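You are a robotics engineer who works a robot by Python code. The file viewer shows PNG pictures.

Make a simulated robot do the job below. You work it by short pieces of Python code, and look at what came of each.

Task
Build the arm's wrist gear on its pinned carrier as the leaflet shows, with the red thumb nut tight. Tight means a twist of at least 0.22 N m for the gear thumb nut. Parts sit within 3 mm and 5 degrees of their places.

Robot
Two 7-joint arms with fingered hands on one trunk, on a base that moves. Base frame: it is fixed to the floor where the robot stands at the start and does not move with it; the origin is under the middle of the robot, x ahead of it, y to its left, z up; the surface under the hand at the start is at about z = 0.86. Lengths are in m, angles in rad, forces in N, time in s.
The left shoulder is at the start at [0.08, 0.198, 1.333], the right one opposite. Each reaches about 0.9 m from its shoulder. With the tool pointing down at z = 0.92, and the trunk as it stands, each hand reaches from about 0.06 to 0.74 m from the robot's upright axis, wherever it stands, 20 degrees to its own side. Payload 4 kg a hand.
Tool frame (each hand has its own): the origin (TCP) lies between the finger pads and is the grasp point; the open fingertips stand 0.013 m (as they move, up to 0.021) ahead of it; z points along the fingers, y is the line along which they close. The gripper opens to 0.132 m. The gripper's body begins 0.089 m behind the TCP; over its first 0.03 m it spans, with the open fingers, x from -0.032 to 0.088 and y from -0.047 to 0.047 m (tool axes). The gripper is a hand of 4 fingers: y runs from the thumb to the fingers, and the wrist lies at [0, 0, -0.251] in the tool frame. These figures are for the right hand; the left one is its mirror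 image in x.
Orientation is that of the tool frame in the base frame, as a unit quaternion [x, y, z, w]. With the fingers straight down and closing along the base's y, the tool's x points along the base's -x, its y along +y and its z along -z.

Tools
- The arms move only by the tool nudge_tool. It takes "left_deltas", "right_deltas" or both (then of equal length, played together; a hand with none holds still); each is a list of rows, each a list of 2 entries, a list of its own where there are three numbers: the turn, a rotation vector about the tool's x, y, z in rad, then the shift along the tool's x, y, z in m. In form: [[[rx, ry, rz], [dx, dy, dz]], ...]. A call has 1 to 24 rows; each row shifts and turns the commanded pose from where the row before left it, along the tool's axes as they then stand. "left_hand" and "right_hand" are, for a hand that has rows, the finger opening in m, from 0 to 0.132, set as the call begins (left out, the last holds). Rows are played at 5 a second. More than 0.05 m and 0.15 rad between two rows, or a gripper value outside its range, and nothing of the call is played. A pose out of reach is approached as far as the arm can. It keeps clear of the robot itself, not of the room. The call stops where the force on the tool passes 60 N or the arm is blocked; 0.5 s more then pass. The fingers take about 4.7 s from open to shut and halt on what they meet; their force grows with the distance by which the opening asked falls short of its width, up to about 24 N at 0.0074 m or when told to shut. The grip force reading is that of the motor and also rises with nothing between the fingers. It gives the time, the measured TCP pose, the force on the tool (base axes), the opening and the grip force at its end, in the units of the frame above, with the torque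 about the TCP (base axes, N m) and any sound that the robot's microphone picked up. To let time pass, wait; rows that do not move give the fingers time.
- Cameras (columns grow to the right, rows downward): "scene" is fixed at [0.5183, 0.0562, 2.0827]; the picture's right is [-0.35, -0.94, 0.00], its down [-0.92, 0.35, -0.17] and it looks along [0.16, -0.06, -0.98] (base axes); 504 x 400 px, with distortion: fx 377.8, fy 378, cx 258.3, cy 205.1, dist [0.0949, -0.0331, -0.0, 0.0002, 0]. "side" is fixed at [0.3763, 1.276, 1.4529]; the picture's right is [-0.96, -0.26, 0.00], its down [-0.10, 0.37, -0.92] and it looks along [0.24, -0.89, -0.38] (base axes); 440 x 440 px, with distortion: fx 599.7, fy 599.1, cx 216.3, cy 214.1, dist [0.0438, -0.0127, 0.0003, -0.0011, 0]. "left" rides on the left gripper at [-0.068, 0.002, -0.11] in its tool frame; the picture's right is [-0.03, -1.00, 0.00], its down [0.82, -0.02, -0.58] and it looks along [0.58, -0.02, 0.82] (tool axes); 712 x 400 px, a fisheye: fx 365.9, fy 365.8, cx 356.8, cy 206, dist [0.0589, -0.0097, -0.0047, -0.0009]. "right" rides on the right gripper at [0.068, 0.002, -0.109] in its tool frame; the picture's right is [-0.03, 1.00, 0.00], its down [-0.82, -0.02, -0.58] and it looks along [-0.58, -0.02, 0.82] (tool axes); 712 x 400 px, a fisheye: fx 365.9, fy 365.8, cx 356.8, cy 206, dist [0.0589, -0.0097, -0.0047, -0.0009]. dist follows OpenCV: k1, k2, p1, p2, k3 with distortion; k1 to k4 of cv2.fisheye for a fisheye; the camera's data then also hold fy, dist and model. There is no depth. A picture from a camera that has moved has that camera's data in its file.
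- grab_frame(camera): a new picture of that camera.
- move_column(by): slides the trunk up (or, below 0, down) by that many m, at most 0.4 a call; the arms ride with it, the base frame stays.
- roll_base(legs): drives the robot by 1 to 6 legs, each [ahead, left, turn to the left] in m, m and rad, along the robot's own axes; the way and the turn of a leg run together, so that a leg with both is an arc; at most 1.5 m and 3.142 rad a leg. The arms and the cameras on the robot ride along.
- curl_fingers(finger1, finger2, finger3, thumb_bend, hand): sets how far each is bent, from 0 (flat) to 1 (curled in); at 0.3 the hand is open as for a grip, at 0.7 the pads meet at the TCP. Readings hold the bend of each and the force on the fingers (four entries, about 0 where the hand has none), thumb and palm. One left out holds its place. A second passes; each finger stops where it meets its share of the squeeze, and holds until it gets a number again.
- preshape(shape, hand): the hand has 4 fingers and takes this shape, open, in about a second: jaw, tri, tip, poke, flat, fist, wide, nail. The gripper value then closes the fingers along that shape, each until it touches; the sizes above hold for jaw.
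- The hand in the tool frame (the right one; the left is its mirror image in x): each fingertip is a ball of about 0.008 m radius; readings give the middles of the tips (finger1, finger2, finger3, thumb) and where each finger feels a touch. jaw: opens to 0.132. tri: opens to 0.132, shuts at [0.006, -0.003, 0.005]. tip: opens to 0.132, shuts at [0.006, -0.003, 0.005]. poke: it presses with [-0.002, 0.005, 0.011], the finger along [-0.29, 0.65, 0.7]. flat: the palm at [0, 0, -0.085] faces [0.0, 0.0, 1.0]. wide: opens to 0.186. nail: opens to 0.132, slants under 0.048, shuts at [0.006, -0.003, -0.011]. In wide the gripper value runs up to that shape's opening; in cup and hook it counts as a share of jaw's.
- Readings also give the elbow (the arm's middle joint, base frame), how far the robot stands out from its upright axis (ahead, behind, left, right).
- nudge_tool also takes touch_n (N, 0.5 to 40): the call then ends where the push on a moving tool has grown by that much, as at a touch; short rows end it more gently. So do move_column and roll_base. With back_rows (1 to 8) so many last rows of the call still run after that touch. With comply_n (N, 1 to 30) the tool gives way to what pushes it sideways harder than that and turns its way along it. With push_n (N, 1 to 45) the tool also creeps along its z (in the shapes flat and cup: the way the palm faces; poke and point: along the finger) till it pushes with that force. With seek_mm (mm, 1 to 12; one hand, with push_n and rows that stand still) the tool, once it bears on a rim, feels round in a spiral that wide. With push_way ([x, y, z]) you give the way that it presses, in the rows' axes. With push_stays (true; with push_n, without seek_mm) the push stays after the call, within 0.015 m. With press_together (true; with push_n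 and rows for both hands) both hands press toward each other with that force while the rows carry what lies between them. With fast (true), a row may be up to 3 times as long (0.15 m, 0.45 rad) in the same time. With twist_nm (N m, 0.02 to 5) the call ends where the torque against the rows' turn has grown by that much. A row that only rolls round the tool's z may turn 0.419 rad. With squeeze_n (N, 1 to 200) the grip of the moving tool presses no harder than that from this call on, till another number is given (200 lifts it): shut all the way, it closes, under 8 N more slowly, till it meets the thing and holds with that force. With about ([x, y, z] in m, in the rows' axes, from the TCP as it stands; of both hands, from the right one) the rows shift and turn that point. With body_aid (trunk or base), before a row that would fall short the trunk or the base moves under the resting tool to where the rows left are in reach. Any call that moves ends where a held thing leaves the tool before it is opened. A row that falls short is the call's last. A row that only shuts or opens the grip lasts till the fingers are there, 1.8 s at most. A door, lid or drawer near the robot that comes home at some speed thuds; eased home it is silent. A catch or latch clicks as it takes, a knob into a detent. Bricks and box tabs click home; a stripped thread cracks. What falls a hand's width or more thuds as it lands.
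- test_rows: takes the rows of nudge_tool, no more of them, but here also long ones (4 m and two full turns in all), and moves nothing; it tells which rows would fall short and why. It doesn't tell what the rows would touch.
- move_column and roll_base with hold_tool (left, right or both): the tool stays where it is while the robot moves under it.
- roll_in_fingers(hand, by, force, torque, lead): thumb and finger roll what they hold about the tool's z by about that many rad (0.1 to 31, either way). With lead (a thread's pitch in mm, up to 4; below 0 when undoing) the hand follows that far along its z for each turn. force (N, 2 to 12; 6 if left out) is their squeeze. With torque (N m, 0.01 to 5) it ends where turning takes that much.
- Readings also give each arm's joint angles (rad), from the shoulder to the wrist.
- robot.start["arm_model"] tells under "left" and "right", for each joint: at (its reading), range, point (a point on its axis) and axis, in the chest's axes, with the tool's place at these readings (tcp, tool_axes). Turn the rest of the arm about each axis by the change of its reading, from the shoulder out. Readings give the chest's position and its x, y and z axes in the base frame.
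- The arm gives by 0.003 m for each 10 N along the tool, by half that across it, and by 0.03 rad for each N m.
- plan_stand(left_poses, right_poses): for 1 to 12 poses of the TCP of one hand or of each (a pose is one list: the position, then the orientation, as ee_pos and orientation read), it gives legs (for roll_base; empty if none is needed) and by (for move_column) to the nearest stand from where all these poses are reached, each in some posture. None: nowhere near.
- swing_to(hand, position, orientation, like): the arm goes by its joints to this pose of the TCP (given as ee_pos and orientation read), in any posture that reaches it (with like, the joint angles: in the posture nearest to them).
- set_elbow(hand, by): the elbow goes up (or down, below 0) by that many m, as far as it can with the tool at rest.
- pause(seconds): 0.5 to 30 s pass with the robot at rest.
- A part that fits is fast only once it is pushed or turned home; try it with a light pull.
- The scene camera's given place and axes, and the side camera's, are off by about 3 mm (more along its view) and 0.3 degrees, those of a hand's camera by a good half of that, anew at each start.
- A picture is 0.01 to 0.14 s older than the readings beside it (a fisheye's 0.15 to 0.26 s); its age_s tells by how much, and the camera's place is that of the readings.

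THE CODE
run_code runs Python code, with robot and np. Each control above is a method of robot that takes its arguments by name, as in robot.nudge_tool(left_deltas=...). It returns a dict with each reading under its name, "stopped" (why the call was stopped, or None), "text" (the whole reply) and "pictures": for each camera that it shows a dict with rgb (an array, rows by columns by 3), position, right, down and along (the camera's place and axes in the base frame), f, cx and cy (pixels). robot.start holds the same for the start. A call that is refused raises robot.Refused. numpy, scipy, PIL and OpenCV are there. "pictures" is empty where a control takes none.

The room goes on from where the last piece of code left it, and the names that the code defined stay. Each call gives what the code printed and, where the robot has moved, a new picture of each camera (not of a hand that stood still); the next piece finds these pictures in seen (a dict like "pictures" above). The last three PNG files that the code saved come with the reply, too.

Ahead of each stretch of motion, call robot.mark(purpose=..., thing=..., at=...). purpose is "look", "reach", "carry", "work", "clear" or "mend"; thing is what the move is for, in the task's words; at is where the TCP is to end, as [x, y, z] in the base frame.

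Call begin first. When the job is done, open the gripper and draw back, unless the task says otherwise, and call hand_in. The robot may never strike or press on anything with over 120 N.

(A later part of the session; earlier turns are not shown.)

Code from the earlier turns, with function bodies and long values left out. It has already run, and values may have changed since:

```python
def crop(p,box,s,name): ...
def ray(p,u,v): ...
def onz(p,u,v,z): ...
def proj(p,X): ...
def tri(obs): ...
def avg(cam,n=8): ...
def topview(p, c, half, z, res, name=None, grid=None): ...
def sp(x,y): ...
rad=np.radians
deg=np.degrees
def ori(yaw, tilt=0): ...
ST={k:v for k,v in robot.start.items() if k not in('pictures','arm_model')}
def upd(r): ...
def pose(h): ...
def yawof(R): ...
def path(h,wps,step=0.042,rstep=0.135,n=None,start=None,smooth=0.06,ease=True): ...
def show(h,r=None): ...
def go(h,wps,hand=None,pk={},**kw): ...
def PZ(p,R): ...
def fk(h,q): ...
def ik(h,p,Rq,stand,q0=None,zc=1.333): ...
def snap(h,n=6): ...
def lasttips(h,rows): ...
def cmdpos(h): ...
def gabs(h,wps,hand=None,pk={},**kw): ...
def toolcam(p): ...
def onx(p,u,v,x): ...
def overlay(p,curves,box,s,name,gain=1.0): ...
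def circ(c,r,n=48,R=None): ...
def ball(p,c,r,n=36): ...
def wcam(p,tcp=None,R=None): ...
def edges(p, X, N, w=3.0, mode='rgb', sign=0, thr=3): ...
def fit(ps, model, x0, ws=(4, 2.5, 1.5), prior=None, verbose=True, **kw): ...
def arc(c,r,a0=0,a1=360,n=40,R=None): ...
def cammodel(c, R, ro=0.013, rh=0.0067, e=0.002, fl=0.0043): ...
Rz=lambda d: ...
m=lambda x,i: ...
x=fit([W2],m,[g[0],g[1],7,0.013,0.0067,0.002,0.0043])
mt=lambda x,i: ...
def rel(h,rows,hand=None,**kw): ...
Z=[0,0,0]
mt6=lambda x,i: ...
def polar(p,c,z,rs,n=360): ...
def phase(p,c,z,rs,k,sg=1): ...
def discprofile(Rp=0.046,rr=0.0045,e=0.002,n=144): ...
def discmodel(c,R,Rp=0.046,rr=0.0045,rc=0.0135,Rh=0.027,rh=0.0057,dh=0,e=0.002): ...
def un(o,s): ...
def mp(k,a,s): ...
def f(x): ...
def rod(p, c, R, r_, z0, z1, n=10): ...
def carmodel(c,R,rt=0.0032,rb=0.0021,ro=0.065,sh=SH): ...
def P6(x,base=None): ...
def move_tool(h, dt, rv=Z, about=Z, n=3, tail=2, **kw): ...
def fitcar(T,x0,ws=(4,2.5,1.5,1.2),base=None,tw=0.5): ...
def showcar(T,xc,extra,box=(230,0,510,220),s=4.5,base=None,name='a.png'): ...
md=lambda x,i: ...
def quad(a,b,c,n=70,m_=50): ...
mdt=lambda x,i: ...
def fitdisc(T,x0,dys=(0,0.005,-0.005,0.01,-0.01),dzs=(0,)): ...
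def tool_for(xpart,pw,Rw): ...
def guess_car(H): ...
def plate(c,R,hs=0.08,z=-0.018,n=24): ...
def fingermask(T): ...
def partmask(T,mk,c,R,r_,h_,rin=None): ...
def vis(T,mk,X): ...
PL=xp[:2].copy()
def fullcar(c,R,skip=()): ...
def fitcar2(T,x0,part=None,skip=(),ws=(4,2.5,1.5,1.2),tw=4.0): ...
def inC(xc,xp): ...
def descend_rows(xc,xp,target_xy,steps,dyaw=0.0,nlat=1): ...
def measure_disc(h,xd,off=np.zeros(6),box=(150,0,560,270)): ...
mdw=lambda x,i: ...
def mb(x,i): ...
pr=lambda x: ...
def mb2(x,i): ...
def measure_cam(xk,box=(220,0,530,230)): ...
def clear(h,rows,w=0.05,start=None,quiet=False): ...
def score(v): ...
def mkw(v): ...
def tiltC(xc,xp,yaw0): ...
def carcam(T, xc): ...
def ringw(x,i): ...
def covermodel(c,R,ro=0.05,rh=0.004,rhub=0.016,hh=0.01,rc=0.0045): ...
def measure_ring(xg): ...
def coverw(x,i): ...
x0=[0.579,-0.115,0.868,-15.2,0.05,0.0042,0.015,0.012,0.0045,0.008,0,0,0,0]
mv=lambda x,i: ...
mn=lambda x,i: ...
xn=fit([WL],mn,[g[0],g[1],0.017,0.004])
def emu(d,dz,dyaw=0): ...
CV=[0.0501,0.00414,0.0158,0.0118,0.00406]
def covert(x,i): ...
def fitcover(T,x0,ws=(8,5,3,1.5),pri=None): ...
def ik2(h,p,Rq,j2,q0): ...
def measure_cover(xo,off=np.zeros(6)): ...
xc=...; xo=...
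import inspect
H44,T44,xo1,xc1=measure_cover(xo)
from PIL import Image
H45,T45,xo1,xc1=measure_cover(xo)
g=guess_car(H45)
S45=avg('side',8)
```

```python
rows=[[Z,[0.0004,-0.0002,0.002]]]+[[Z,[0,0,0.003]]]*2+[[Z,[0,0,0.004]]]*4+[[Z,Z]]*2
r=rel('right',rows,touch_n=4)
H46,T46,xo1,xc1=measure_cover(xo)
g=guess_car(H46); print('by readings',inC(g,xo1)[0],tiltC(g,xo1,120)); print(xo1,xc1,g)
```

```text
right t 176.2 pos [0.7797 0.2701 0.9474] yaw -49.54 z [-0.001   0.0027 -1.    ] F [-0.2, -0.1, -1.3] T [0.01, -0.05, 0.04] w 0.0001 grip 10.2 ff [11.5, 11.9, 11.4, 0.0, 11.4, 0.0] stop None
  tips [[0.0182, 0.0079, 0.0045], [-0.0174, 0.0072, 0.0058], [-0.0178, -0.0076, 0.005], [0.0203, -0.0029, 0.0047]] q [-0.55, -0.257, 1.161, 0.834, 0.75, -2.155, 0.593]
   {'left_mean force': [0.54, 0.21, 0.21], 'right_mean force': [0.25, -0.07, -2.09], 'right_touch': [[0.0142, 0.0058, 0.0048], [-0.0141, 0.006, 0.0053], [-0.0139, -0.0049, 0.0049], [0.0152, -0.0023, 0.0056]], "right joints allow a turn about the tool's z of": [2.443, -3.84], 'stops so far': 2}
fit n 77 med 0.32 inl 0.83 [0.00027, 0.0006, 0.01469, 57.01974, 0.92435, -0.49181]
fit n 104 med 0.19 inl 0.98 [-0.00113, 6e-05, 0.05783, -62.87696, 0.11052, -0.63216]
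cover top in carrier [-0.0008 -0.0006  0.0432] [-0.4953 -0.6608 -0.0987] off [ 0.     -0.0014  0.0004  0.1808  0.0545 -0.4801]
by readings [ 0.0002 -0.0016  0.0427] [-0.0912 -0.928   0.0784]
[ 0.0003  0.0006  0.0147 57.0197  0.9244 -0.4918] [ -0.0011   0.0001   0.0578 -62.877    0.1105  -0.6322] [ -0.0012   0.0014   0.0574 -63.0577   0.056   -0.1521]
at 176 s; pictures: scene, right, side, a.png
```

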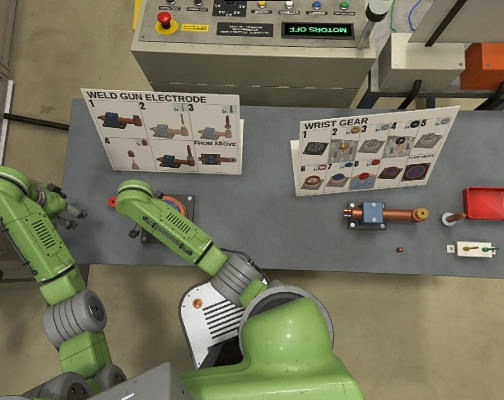

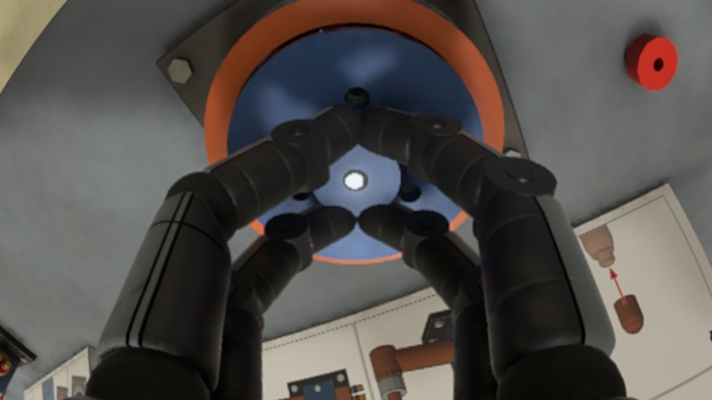

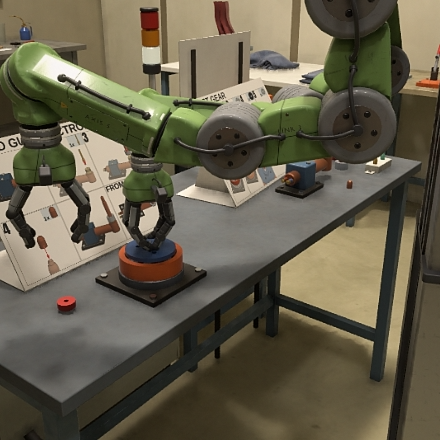

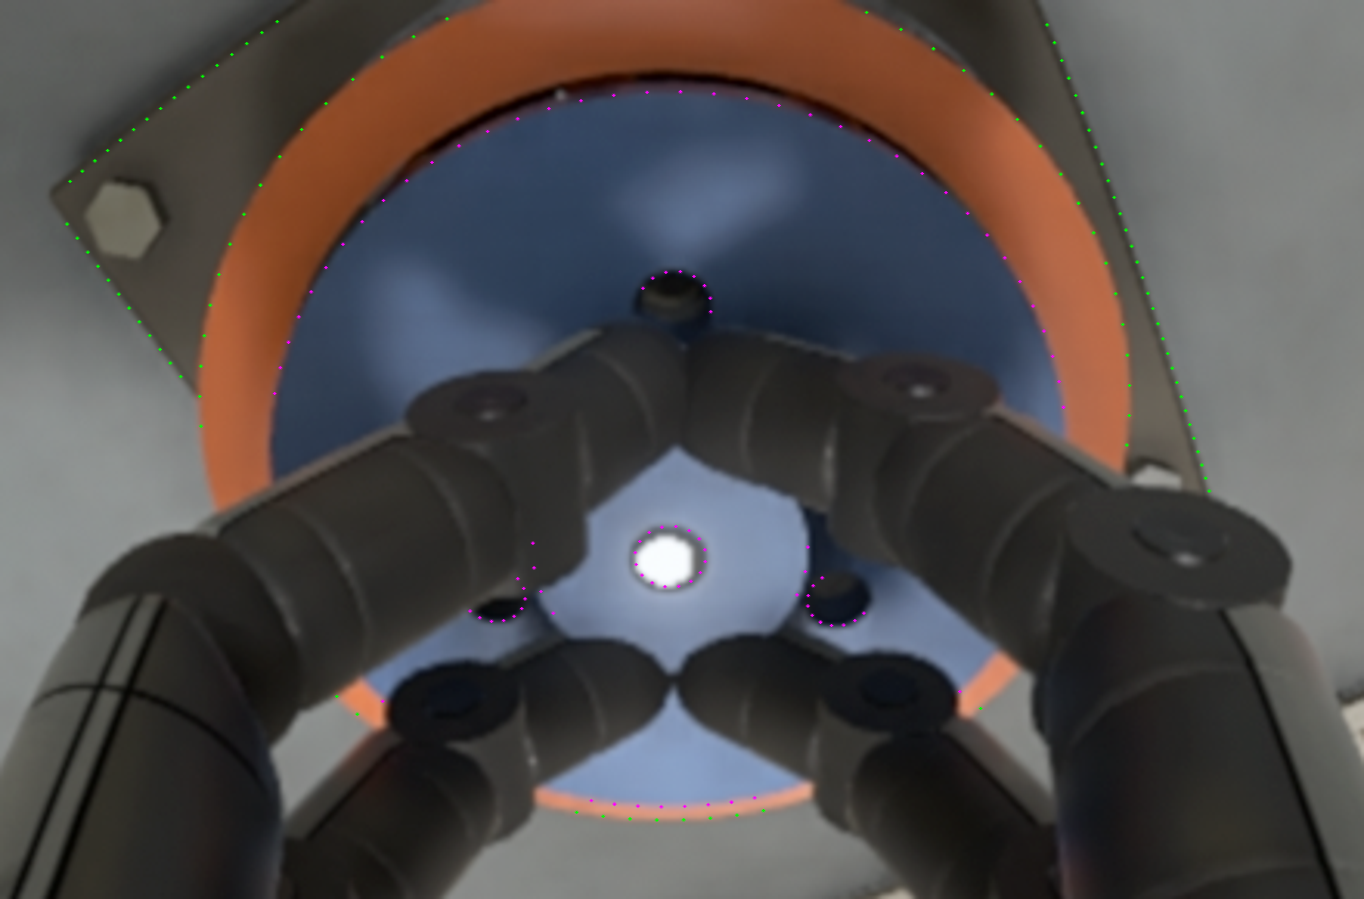

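```python
rows=[[Z,[-0.0003,-0.0003,0.003]]]+[[Z,[0,0,0.003]]]*2+[[Z,[0,0,0.002]]]*1+[[Z,[0,0,0.0012]]]*4+[[Z,Z]]*2
r=rel('right',rows,touch_n=5)
H47,T47,xo1,xc1=measure_cover(xo)
g=guess_car(H47); print('by readings',inC(g,xo1)[0],tiltC(g,xo1,120)); print(xo1,xc1,g); print(r['text'][:1500])
```

```text
right t 178.5 pos [0.7811 0.2699 0.935 ] yaw -49.54 z [-0.001   0.0027 -1.    ] F [-1.5, -0.5, -0.5] T [0.04, 0.02, -0.01] w 0.0001 grip 9.6 ff [12.5, 11.9, 12.4, 0.0, 12.2, 0.1] stop stopped in row 9 (right hand): the force on the tool changed by as much as was asked; the commanded pose now lies on the row's line, as far along as the tool got
  tips [[0.0182, 0.0079, 0.0045], [-0.018, 0.0064, 0.0052], [-0.0178, -0.0076, 0.005], [0.0203, -0.0029, 0.0047]] q [-0.548, -0.239, 1.122, 0.827, 0.726, -2.112, 0.565]
   {'right_touch': [[0.0133, 0.0058, 0.0049], [-0.0139, 0.0062, 0.0054], [-0.0138, -0.0039, 0.005], [0.0145, -0.002, 0.0049]], "right joints allow a turn about the tool's z of": [2.618, -3.665], 'stops so far': 2, 'stopped in row 9 (right hand)': "the force on the tool changed by as much as was asked; the commanded pose now lies on the row's line, as far along as the tool got"}
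fit n 84 med 0.24 inl 0.82 [0.00051, 0.0003, 0.0138, 56.70778, 0.6521, -0.21372]
fit n 122 med 0.20 inl 0.93 [-0.00025, -0.00013, 0.04468, -62.90859, 0.09395, -0.64883]
cover top in carrier [-0.0005 -0.0002  0.0309] [-0.6405 -0.3009 -0.3801] off [-0.0002 -0.0007 -0.0003  0.1491  0.0379 -0.4968]
by readings [-0.     -0.0006  0.0312] [-0.214  -0.5598 -0.2337]
[ 0.0005  0.0003  0.0138 56.7078  0.6521 -0.2137] [ -0.0002  -0.0001   0.0447 -62.9086   0.094   -0.6488] [ -0.0001   0.0005   0.045  -63.0577   0.056   -0.1521]
t: 178.5
left_ee_pos: [0.8614, 0.4839, 1.0478]
left_orientation: [0.865, -0.503, -0.002, 0.002]
left_ft_force: [-0.8, 0.3, 1.0]
left_ft_torque: [0.03, 0.0, 0.0]
left_width: 0.0537
left_grip_force: 0.1
left_shape: jaw
left_bend: [0.54, 0.54, 0.53, 0.54]
left_finger forces: [0.1, 0.1, 0.0, 0.0, 0.0, 0.0]
left_fingertips: [[-0.0183, 0.0345, 0.0052], [0.0187, 0.0346, 0.005], [0.0185, -0.0349, 0.0056], [-0.0192, -0.0352, 0.0063]]
left_joint angles: [0.087, -0.129, 1.276, 0.808, 2.103, 2.571, -0.609]
left_elbow: [0.5655, 0.456, 1.222]
right_ee_pos: [0.7811, 0.2699, 0.935]
right_orientation: [0.419, 0.908, 0.001, -0.001]
right_ft_force: [-1.5, -0.5, -0.5]
right_ft_torque: [0.04, 0.02, -0.01]
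right_width: 0.0001
right_grip_force: 9.6
right_shape: jaw
right_bend: [0.7, 0.7, 0.7, 0.7]
right_finger forces: [12.5, 11.9, 12.4, 0.0, 12.2, 0.1]
right_fingertips: [[0.0182, 0.0079, 0.0045], [-0.018, 0.0064, 0.0052], [-0.0178, -0.0076, 0.005], [0.0203, -0.0029, 0.0047]]
right_touch: [[0.0133, 0.0058, 0.0049], [-0.0139, 0.0062, 0.0054], [-0.0138, -0.0039, 0.005], [0.0145, -0.002, 0.0049]]
right_joint angles: [-0.548, -0.239, 1.122, 0.827, 0.726, -2.112, 0.565]
right_elbow: [0.5152, 0.1074, 1.179]
right joints allow a turn about the tool's z of: [2.618, -3.665]
trunk travel left (down, up): [-0.832, 0.008]
robot x, y, heading: [0.3401, 0.249, -0.003]
stands out: [0.595, 0.275, 0.323, 0.297]
chest position: [0.3425, 0.2487, 1.4223]
chest axes: [[1.0, 0.0008, -0.0018], [-0.0008, 1.0, -0.0007], [0.
at 178 s; pictures: scene, right, side, a.png
```

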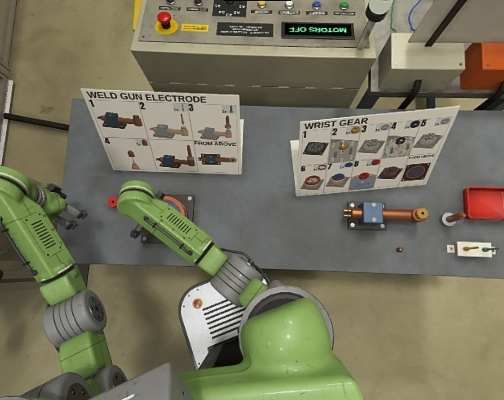

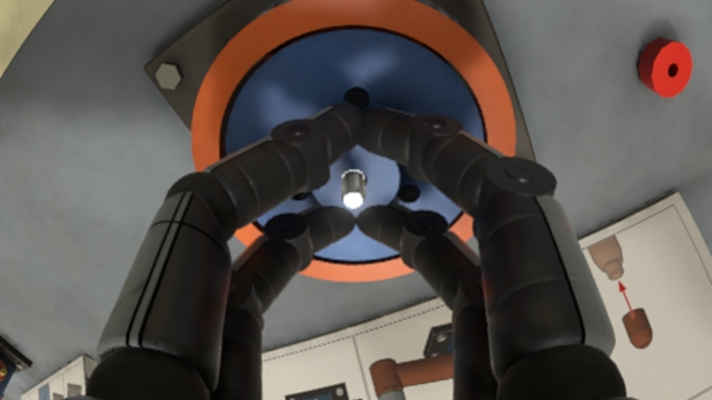

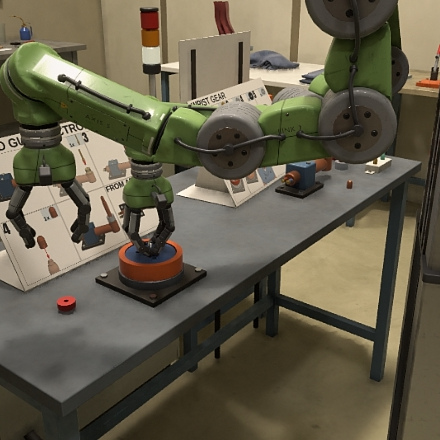

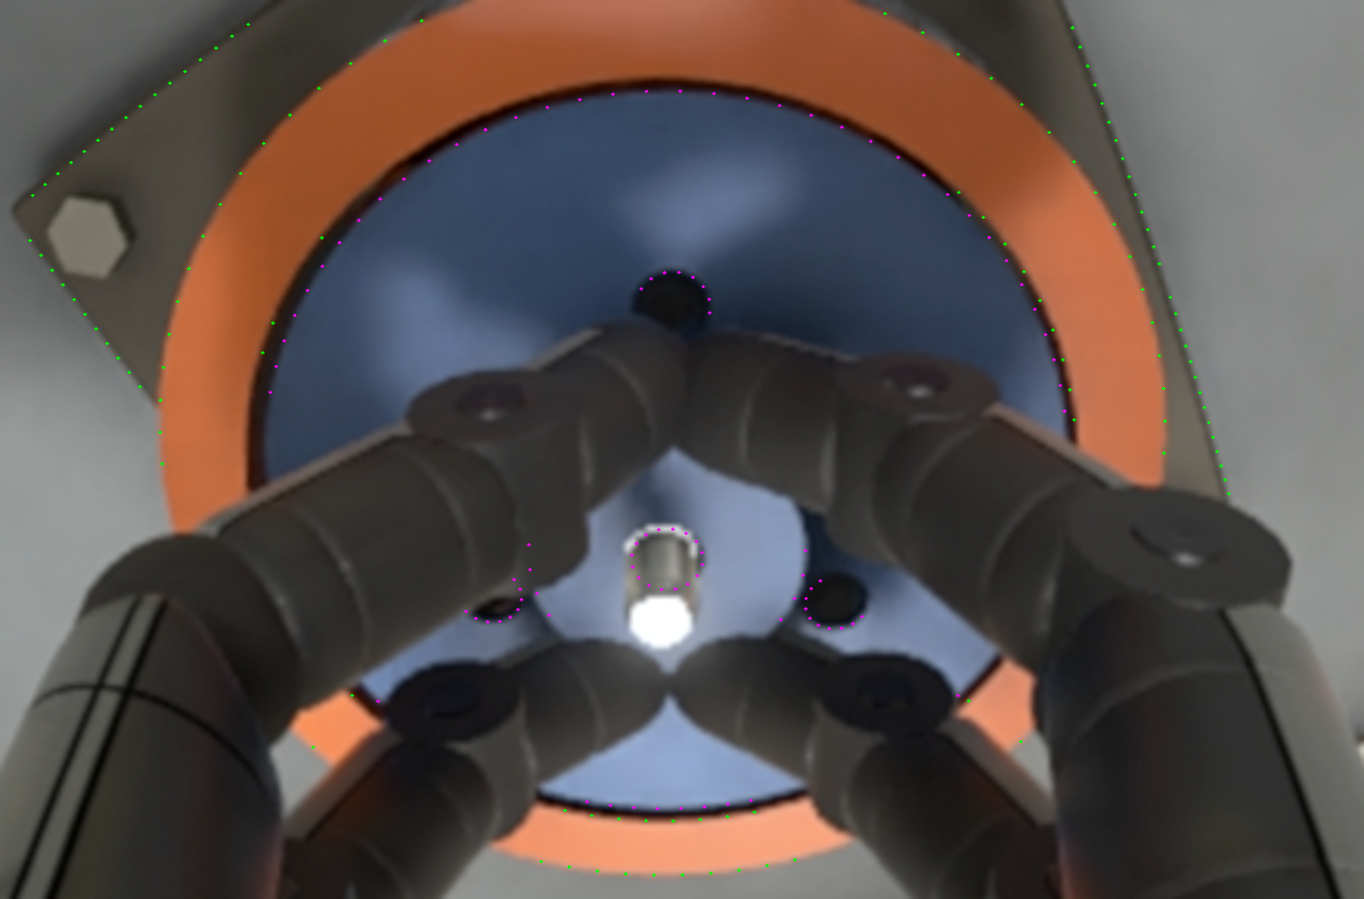

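```python
pr,Rr=cmdpos('right'),pose('right')[1]; pl,Rl=cmdpos('left'),pose('left')[1]
print(pr,pl)
rowsR=path('right',[(pr+[0,0,0.06],Rr),([0.725,0.07,1.005],ori(0))],start=(pr,Rr),n=11)
rowsL=path('left',[([0.8917,0.4152,0.912],ori(170))],start=(pl,Rl),n=11)
t=robot.test_rows(left_deltas=rowsL,right_deltas=rowsR); print(t['text'])
print(clear('right',rowsR,0.04,(pr,Rr)),clear('left',rowsL,0.054,(pl,Rl)))
HL=snap('left',6); Image.fromarray(HL['rgb']).resize((1424,800),Image.LANCZOS).save('b.png')
crop(H47,(300,140,410,230),10,'a.png')
```

```text
[0.7812 0.2696 0.9348] [0.8611 0.4823 1.0485]
every row is in reach
left fingertips at the last pose, as now bent (base frame): [[0.868, 0.384, 0.907], [0.903, 0.378, 0.907], [0.915, 0.447, 0.907], [0.879, 0.453, 0.906]]
right fingertips at the last pose, as now bent (base frame): [[0.707, 0.078, 1.0], [0.743, 0.077, 1.0], [0.743, 0.062, 1.0], [0.705, 0.066, 1.0]]
139fi 154fi 160fi 161fi 161fi 161fi 161fi 156fi 152fi 148fi 146fi
190fi 179fi 169fi 160fi 150fi 140fi 131fi 118fi 104fi 90fi 83fi
0.13996266024694085 0.08338268353624878
at 178 s; pictures: scene, side, b.png, a.png
```

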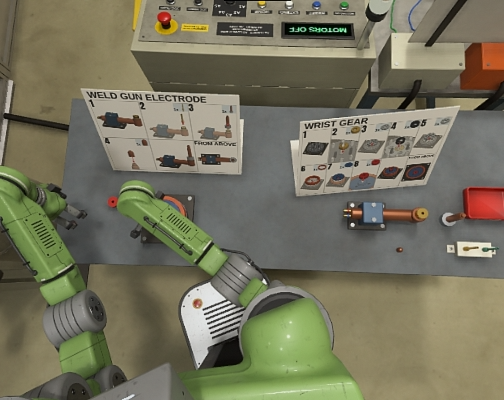

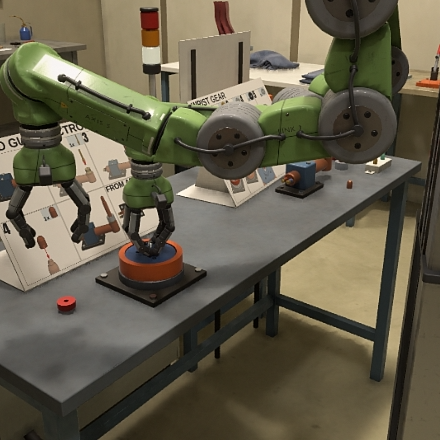

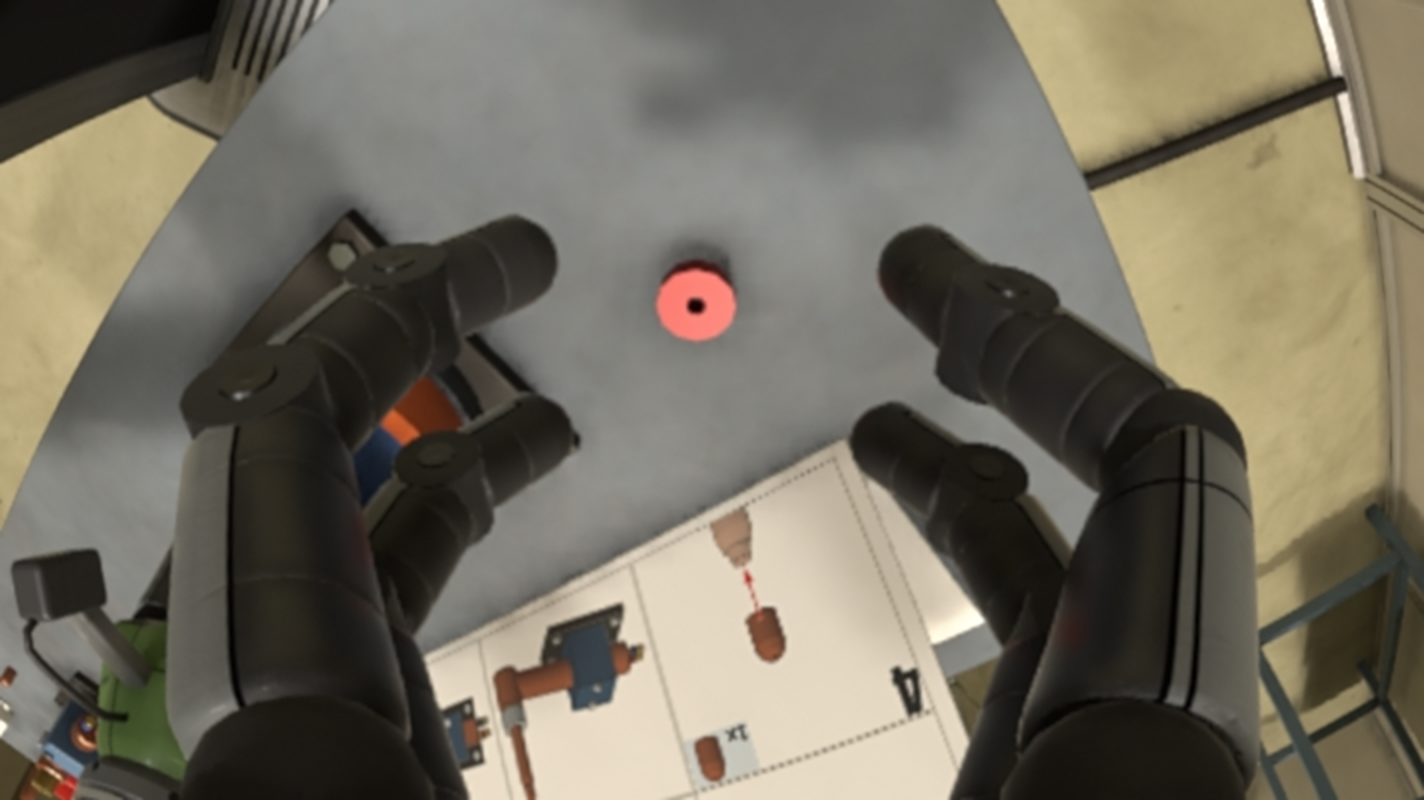

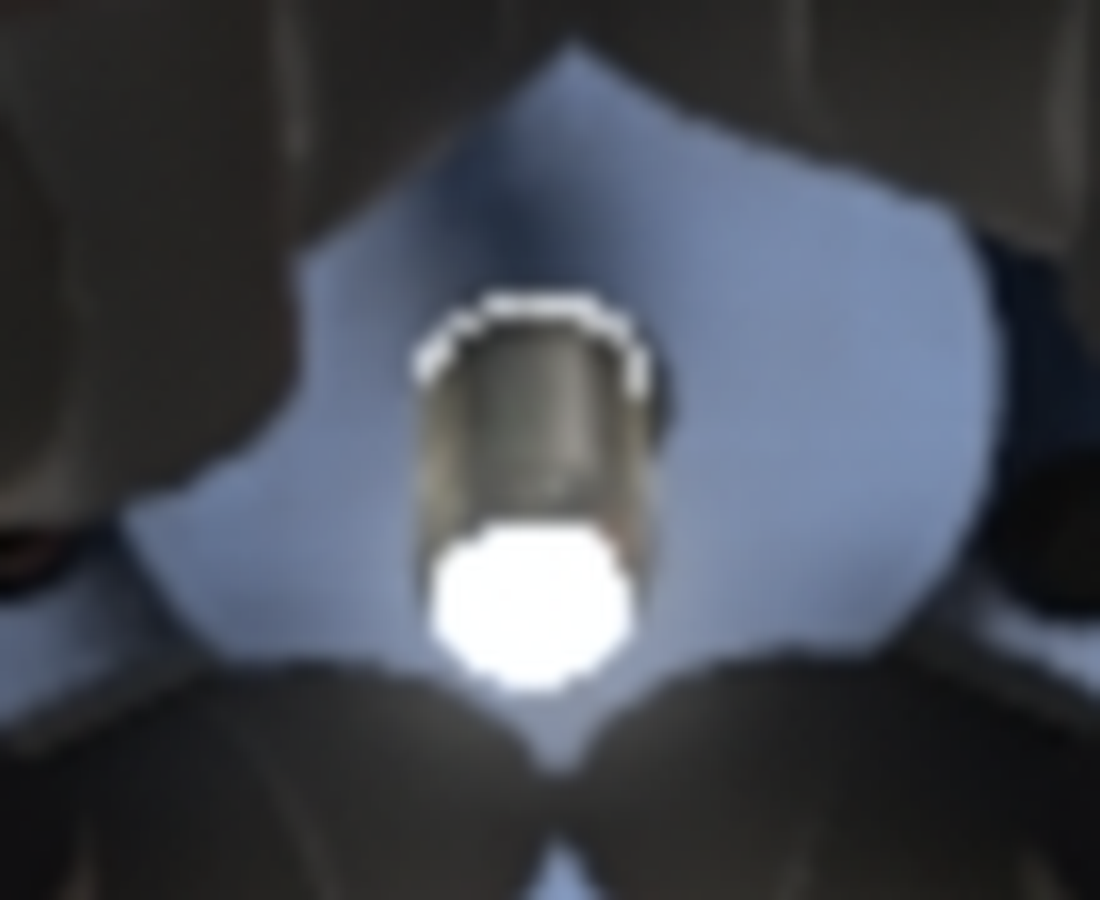

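```python
robot.mark(purpose='clear',thing='blue cover',at=[0.725,0.07,1.005])
r=rel('right',[[Z,Z]],hand=0.036)
assert max(ST['right_finger forces'])<1.0
pr,Rr=cmdpos('right'),pose('right')[1]
rowsR=path('right',[(pr+[0,0,0.06],Rr),([0.725,0.07,1.005],ori(0))],start=(pr,Rr),n=10)
r=rel('right',rowsR,hand=0.05)
assert ST['stopped'] is None
robot.mark(purpose='reach',thing='red thumb nut',at=[0.8917,0.4152,0.876])
pl,Rl=cmdpos('left'),pose('left')[1]
rowsL=path('left',[([0.8917,0.4152,0.905],ori(170))],start=(pl,Rl))
r=rel('left',rowsL+[[Z,Z]]*2,hand=0.04)
H50=snap('left',6); Image.fromarray(H50['rgb']).resize((1424,800),Image.LANCZOS).save('b.png')
```

```text
right t 179.8 pos [0.7812 0.2701 0.9347] yaw -49.54 z [ 0.0008  0.0018 -1.    ] F [0.0, -0.6, 1.2] T [-0.05, 0.01, 0.02] w 0.0378 grip 0.0 ff [0.0, 0.0, 1.2, 0.1, 0.0, 0.0] stop None
  tips [[0.0177, 0.0255, 0.0055], [-0.0181, 0.027, 0.0051], [-0.0175, -0.027, 0.0053], [0.018, -0.0268, 0.0049]] q [-0.55, -0.239, 1.122, 0.826, 0.724, -2.112, 0.567]
   {'left_mean force': [0.18, 0.0, 0.04], 'right_mean force': [-0.73, -0.18, 0.46], 'right_touch': [None, None, [-0.02, -0.027, 0.014], None], "right joints allow a turn about the tool's z of": [2.618, -3.665], 'stops so far': 2}
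Traceback (most recent call last):
  File "code97", line 3, in <module>
    assert max(ST['right_finger forces'])<1.0
           ^^^^^^^^^^^^^^^^^^^^^^^^^^^^^^^^^^
AssertionError
at 180 s; pictures: scene, right, side
```

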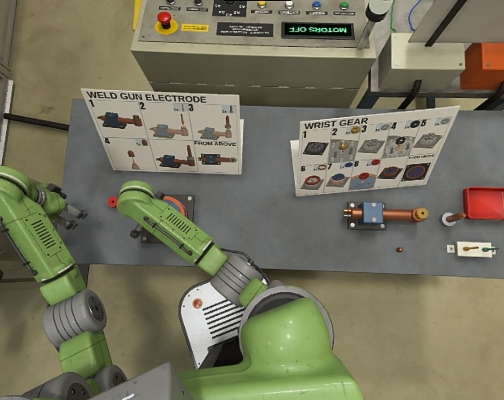

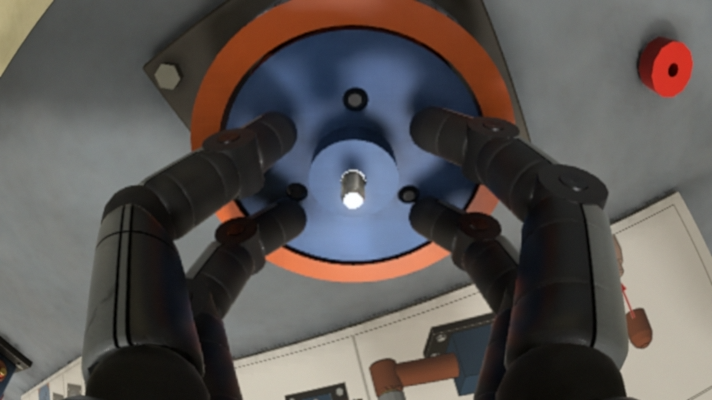

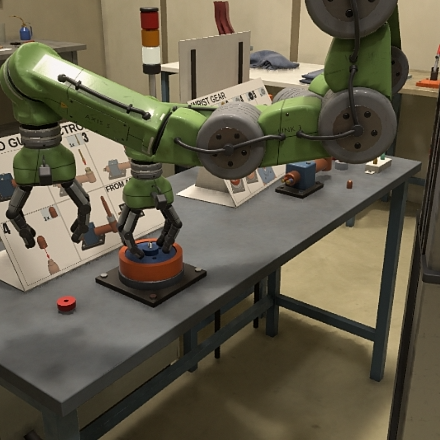

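```python
H48,T48,xo1,xc1=measure_cover(xo1); print(CV)
pr,Rr=cmdpos('right'),pose('right')[1]
rowsR=path('right',[(pr+[0,0,0.06],Rr),([0.725,0.07,1.005],ori(0))],start=(pr,Rr),n=10)
r=rel('right',rowsR)
assert ST['stopped'] is None
robot.mark(purpose='reach',thing='red thumb nut',at=[0.8917,0.4152,0.876])
pl,Rl=cmdpos('left'),pose('left')[1]
rowsL=path('left',[([0.8917,0.4152,0.905],ori(170))],start=(pl,Rl))
r=rel('left',rowsL+[[Z,Z]]*2,hand=0.04)
H50=snap('left',6); Image.fromarray(H50['rgb']).resize((1424,800),Image.LANCZOS).save('b.png')
```

```text
fit n 134 med 0.25 inl 0.87 [0.00048, -0.00014, 0.01385, 56.86901, 0.34043, -0.58869]
fit n 126 med 0.19 inl 0.94 [-0.0001, -0.0003, 0.0444, -62.81371, 0.12705, -0.49543]
cover top in carrier [-0.0002 -0.0002  0.0306] [-0.0139 -0.2324 -0.3165] off [-0.     -0.0006 -0.0003  0.244   0.023  -0.4474]
[0.0501, 0.00414, 0.0158, 0.0118, 0.00406]
right t 182.5 pos [0.725  0.0715 1.0059] yaw -0.11 z [ 0.004 -0.002 -1.   ] F [-0.2, 0.1, -0.6] T [-0.03, 0.01, -0.01] w 0.0373 grip 0.1 ff [0.0, 0.1, 0.0, 0.0, 0.0, 0.1] stop None
  tips [[0.0177, 0.0255, 0.0055], [-0.018, 0.026, 0.004], [-0.0173, -0.0257, 0.0051], [0.018, -0.0268, 0.0049]] q [-0.07, -0.749, 1.316, 1.396, 1.033, -2.56, -0.468]
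   {"right joints allow a turn about the tool's z of": [3.665, -2.793], 'stops so far': 2}
left t 184.7 pos [0.8913 0.4166 0.9031] yaw 170.02 z [ 0.0023  0.0038 -1.    ] F [0.0, 1.0, -0.6] T [-0.03, 0.0, -0.02] w 0.0396 grip 0.1 ff [0.0, 0.0, 0.1, 0.1, 0.0, 0.0] stop None
  tips [[-0.0178, 0.0285, 0.0053], [0.0184, 0.0283, 0.0058], [0.0181, -0.0272, 0.005], [-0.0185, -0.0281, 0.0042]] q [-0.063, 0.145, 0.572, 0.986, 2.423, 2.101, 0.738]
   {'left_mean force': [0.47, 0.02, -0.05], 'right_mean force': [0.4, 0.22, 0.15], "left joints allow a turn about the tool's z of": [3.84, -2.269], 'stops so far': 2}
at 185 s; pictures: scene, right, left, side, a.png, b.png
```

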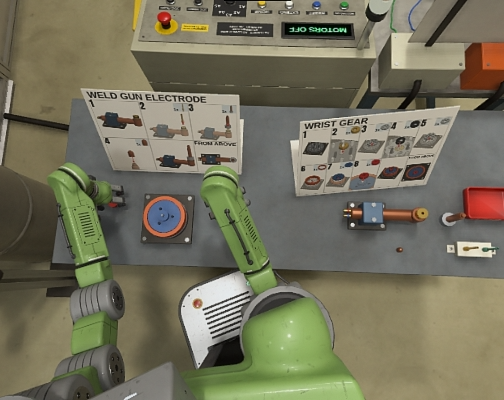

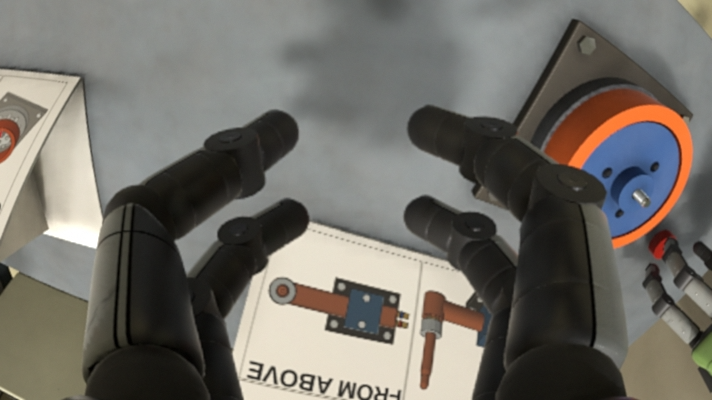

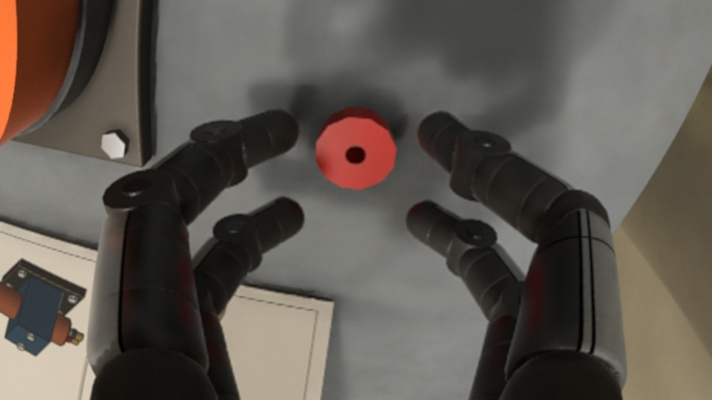

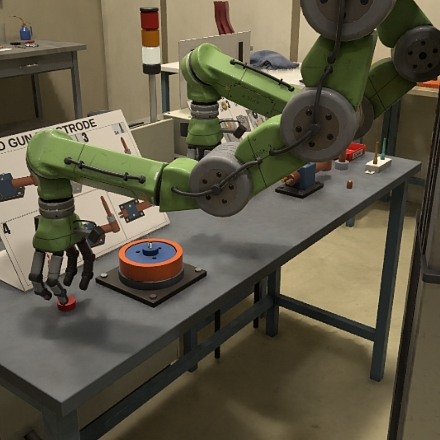

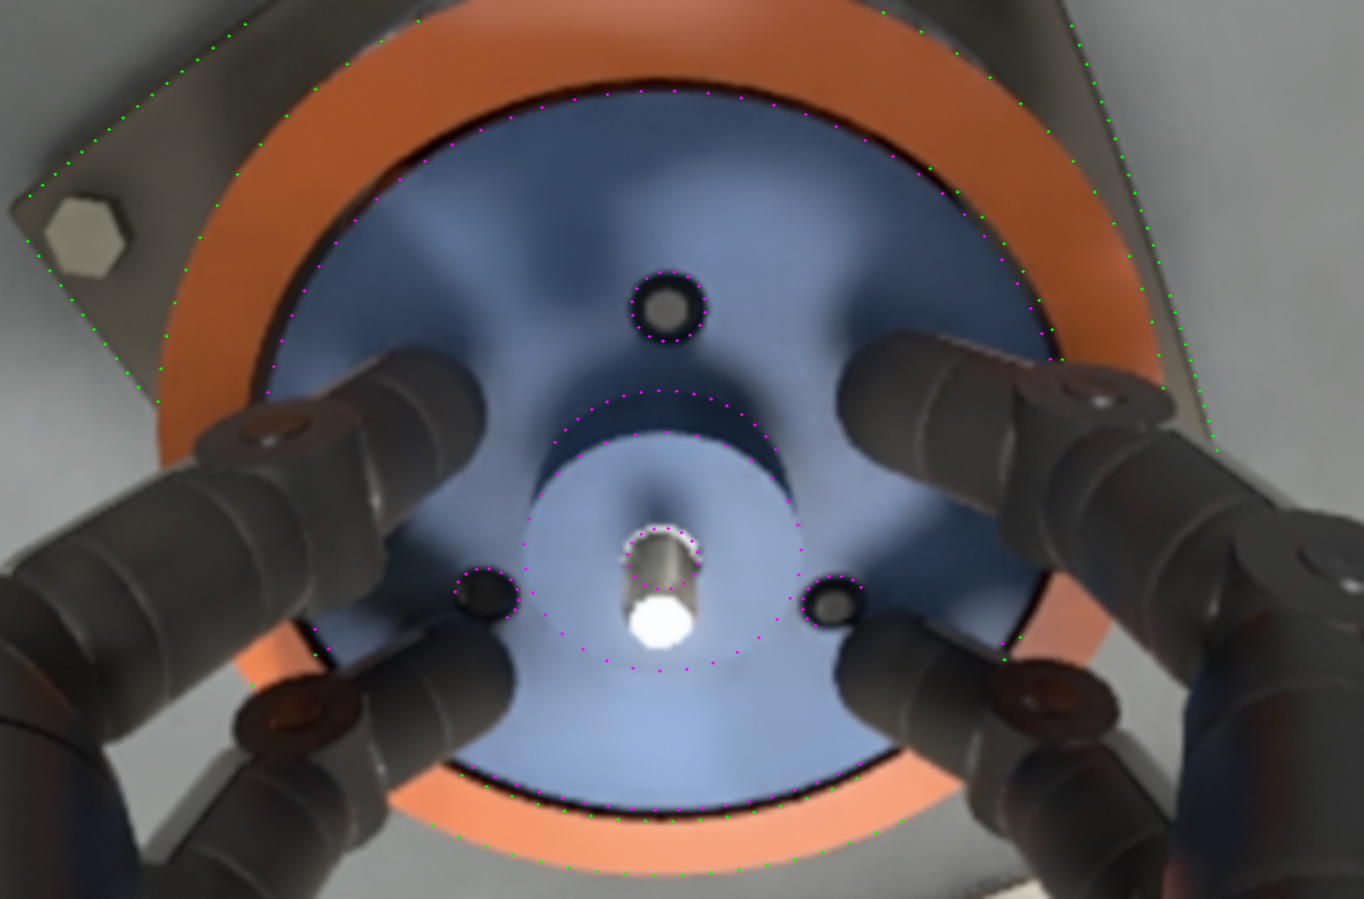

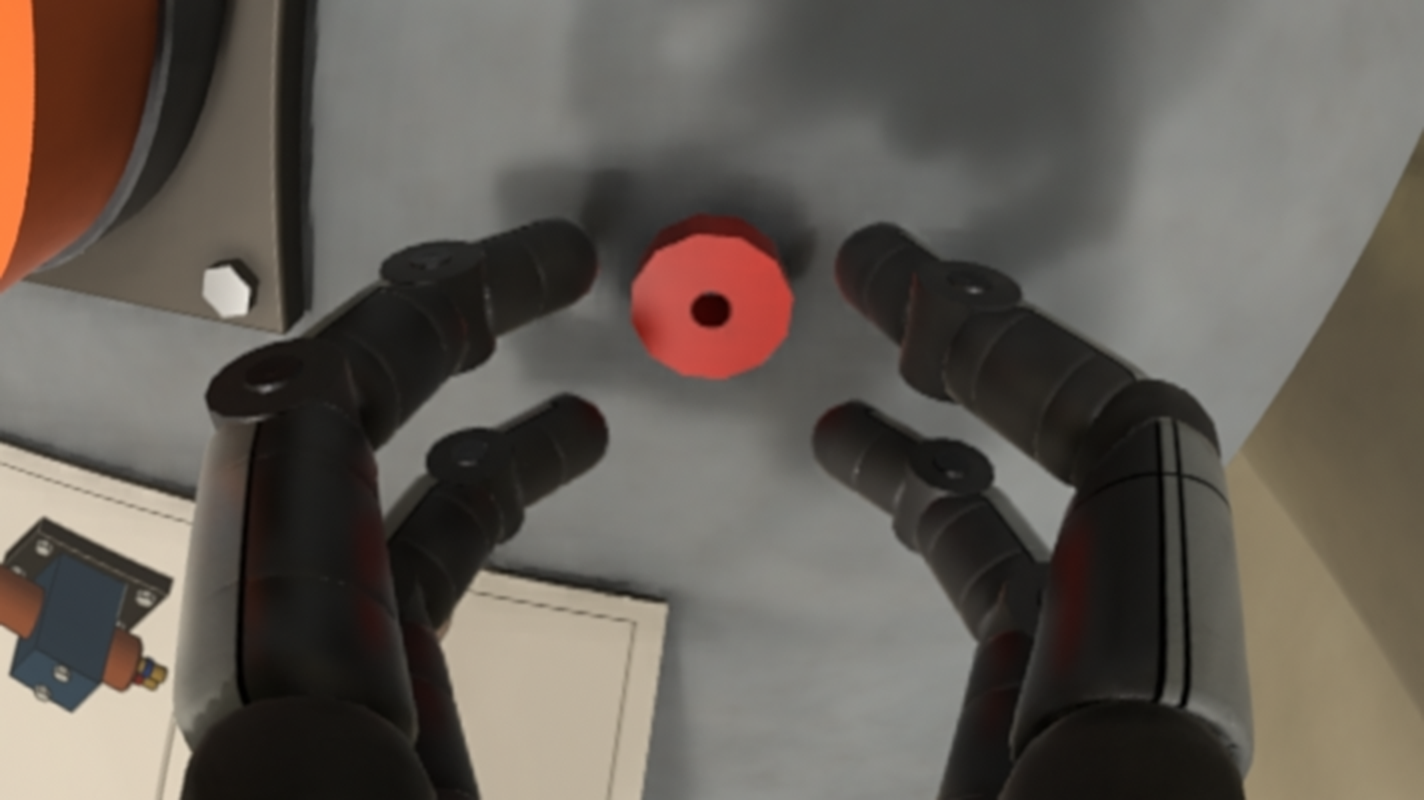

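```python
def gon(c,Rc,R_,n=12,m=3):
    ap=Rc*np.cos(np.pi/n); hs=Rc*np.sin(np.pi/n); X=[];N=[]
    for k in range(n):
        a=2*np.pi*k/n; nn=np.array([np.cos(a),np.sin(a),0]); tt=np.array([-np.sin(a),np.cos(a),0])
        for s_ in np.linspace(-0.6,0.6,m): X.append(nn*ap+tt*hs*s_); N.append(nn)
    return np.array(c)+R_.apply(X),R_.apply(N)
def nutmodel(T,c,R_,Rc,rh,h,sel=None):
    X,N=gon(c,Rc,R_); Xb=X-R_.apply([0,0,h])
    if sel is None:
        d=T['position']-Xb; d/=np.linalg.norm(d,axis=1)[:,None]; return np.sum(d*N,1)>0.15
    return [(X,N,{}),(*arc(c,rh,n=16,R=R_),{}),(Xb[sel],N[sel],{})]
T50=toolcam(H50)
x0=np.r_[onz(T50,[[355,155]],0.029)[0] if np.ndim(onz(T50,[[355,155]],0.029))>1 else onz(T50,[[355,155]],0.029),0,0,0]
g=guess_car(H50); x0[4:6]=g[4:6]
best=None
for yw in (0,8,15,22):
    x0[3]=yw; sel=nutmodel(T50,*P6(x0),0.017,0.0039,0.014)
    x=fit([T50],lambda x,i:nutmodel(T50,*P6(x),*x[6:9],sel),np.r_[x0,0.017,0.0039,0.014],ws=(3,2,1.5,1.2),prior=lambda x:[(x[4]-g[4])*2,(x[5]-g[5])*2,(x[6]-0.017)*1e5])
xn=x
overlay(T50,[np.vstack([c[0] for c in nutmodel(T50,*P6(x),*x[6:9],sel)])],(290,90,420,200),9,'a.png')
print(H50['tcp']+H50['R'].apply(x[:3]))
for H in (HL,H48,H46,H45,H44):
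    W=wcam(H); w0=np.r_[H50['tcp']+H50['R'].apply(xn[:3]),deg((H50['R']*P6(xn)[1]).as_rotvec()[2])]; s2=nutmodel(W,w0[:3],Rz(w0[3]),0.017,0.0039,0.014)
    w=fit([W],lambda x,i:nutmodel(W,x[:3],Rz(x[3]),0.017,0.0039,x[4],s2),np.r_[w0,0.014],ws=(6,4,2,1.2))
```

```text
Traceback (most recent call last):
  File "code99", line 13, in <module>
    x0=np.r_[onz(T50,[[355,155]],0.029)[0] if np.ndim(onz(T50,[[355,155]],0.029))>1 else onz(T50,[[355,155]],0.029),0,0,0]
                                                      ~~~^^^^^^^^^^^^^^^^^^^^^^^
TypeError: onz() missing 1 required positional argument: 'z'
at 185 s; pictures: none, as the robot has not moved
```

```python
x0=np.r_[np.ravel(onz(T50,355,155,0.029)),0,0,0]
g=guess_car(H50); x0[4:6]=g[4:6]
for yw in (0,8,15,22):
    x0[3]=yw; sel=nutmodel(T50,*P6(x0),0.017,0.0039,0.014)
    x=fit([T50],lambda x,i:nutmodel(T50,*P6(x),*x[6:9],sel),np.r_[x0,0.017,0.0039,0.014],ws=(3,2,1.5,1.2),prior=lambda x:[(x[4]-g[4])*2,(x[5]-g[5])*2,(x[6]-0.017)*1e5])
xn=x
overlay(T50,[np.vstack([c[0] for c in nutmodel(T50,*P6(x),*x[6:9],sel)])],(290,90,420,200),9,'a.png')
print(H50['tcp']+H50['R'].apply(x[:3]))
for H in (HL,H48,H46,H45,H44):
    W=wcam(H); w0=np.r_[H50['tcp']+H50['R'].apply(xn[:3]),deg((H50['R']*P6(xn)[1]).as_rotvec()[2])]; s2=nutmodel(W,w0[:3],Rz(w0[3]),0.017,0.0039,0.014)
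    w=fit([W],lambda x,i:nutmodel(W,x[:3],Rz(x[3]),0.017,0.0039,x[4],s2),np.r_[w0,0.014],ws=(6,4,2,1.2))
```

```text
fit n 64 med 0.12 inl 1.00 [0.00123, 0.00079, 0.02662, -4.09396, -0.20059, -0.09093, 0.017, 0.00401, 0.01151]
fit n 66 med 0.13 inl 0.98 [0.001, 0.0008, 0.02617, -4.47276, -0.18824, -0.0824, 0.017, 0.00401, 0.01147]
fit n 66 med 0.13 inl 1.00 [0.00125, 0.00078, 0.02667, 26.03318, -0.17623, -0.06946, 0.017, 0.00403, 0.01148]
fit n 66 med 0.11 inl 1.00 [0.00126, 0.00078, 0.02667, 25.92883, -0.171, -0.07396, 0.017, 0.00403, 0.01149]
[0.8925 0.4157 0.8764]
fit n 64 med 0.11 inl 1.00 [0.89107, 0.41743, 0.87873, -163.9575, 0.00017]
fit n 60 med 0.10 inl 0.98 [0.89261, 0.41496, 0.87617, -164.21343, 0.01462]
fit n 63 med 0.10 inl 0.98 [0.89194, 0.41459, 0.87512, -163.40551, 0.01178]
fit n 60 med 0.10 inl 0.98 [0.89167, 0.41521, 0.87552, -163.91261, 0.01173]
fit n 64 med 0.10 inl 0.98 [0.89359, 0.41505, 0.87482, -163.85465, 0.01157]
at 185 s; pictures: a.png
```

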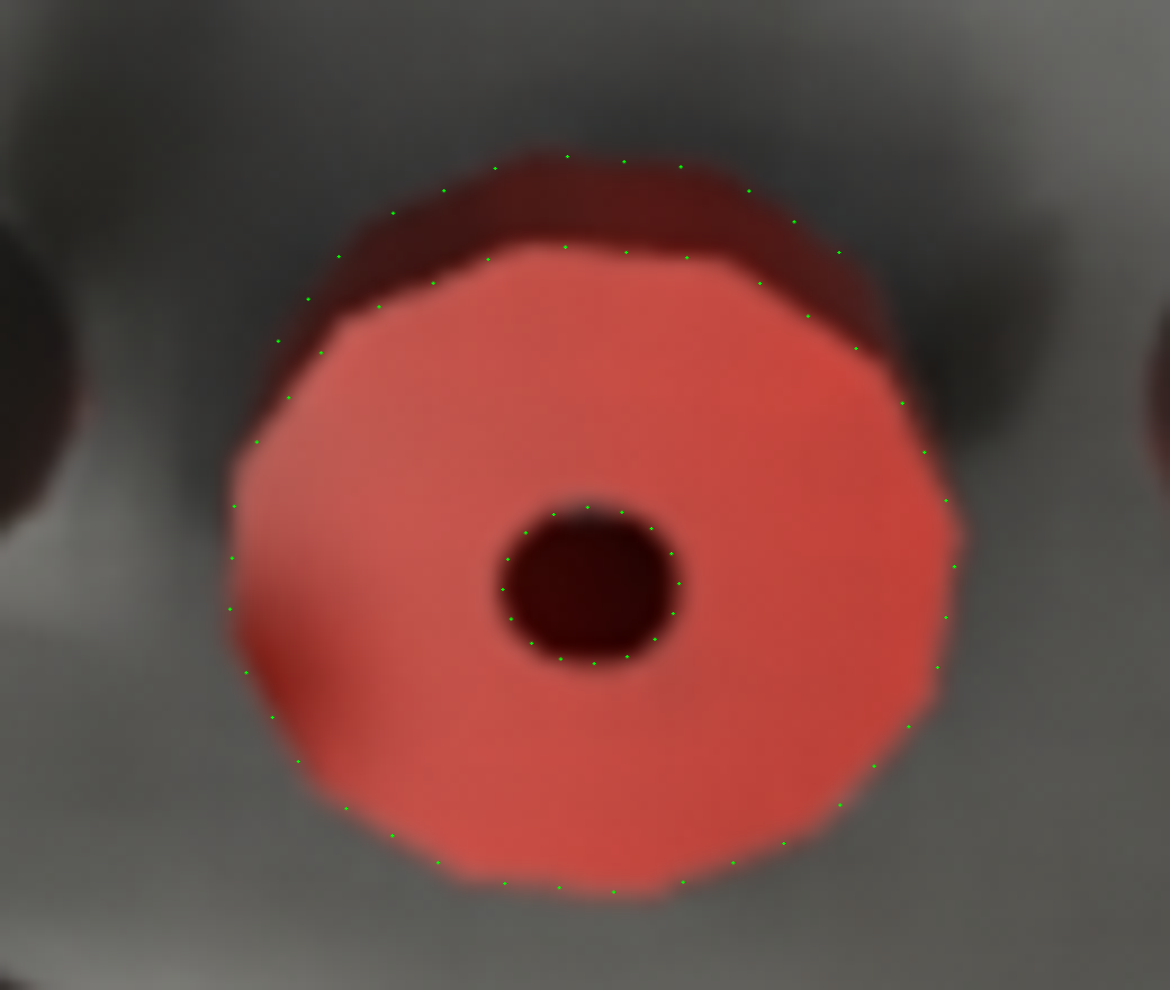

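```python
c=np.array([0.8922,0.4153,0.8755])
overlay(S45,[arc(c,0.017,n=24)[0],arc(c-[0,0,0.0116],0.017,n=24)[0]],(46,286,88,322),24,'a.png')
crop(H45,(590,10,670,90),12,'b.png')
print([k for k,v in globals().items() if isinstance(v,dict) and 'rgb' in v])
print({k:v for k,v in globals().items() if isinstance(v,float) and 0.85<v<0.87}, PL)
```

```text
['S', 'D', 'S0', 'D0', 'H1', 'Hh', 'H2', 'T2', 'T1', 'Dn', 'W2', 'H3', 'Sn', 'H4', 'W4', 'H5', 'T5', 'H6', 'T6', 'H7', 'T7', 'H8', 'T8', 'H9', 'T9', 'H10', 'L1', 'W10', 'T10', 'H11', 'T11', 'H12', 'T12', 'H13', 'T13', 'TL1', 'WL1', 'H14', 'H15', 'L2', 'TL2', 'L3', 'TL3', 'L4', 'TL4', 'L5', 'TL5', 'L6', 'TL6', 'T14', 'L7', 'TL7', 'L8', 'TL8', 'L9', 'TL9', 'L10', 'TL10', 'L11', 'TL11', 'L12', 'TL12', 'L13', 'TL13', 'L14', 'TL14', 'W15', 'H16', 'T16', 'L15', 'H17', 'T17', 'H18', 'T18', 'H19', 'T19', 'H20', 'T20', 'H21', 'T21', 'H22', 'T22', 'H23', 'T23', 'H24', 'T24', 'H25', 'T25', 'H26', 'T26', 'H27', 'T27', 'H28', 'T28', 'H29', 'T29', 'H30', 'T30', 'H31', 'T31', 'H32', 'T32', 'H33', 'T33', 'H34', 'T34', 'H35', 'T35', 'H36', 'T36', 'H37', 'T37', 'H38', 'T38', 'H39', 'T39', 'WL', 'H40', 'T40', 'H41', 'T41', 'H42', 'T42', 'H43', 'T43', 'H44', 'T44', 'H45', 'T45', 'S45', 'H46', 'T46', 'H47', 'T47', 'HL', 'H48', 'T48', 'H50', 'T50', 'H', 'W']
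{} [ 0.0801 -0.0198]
at 185 s; pictures: a.png, b.png
```

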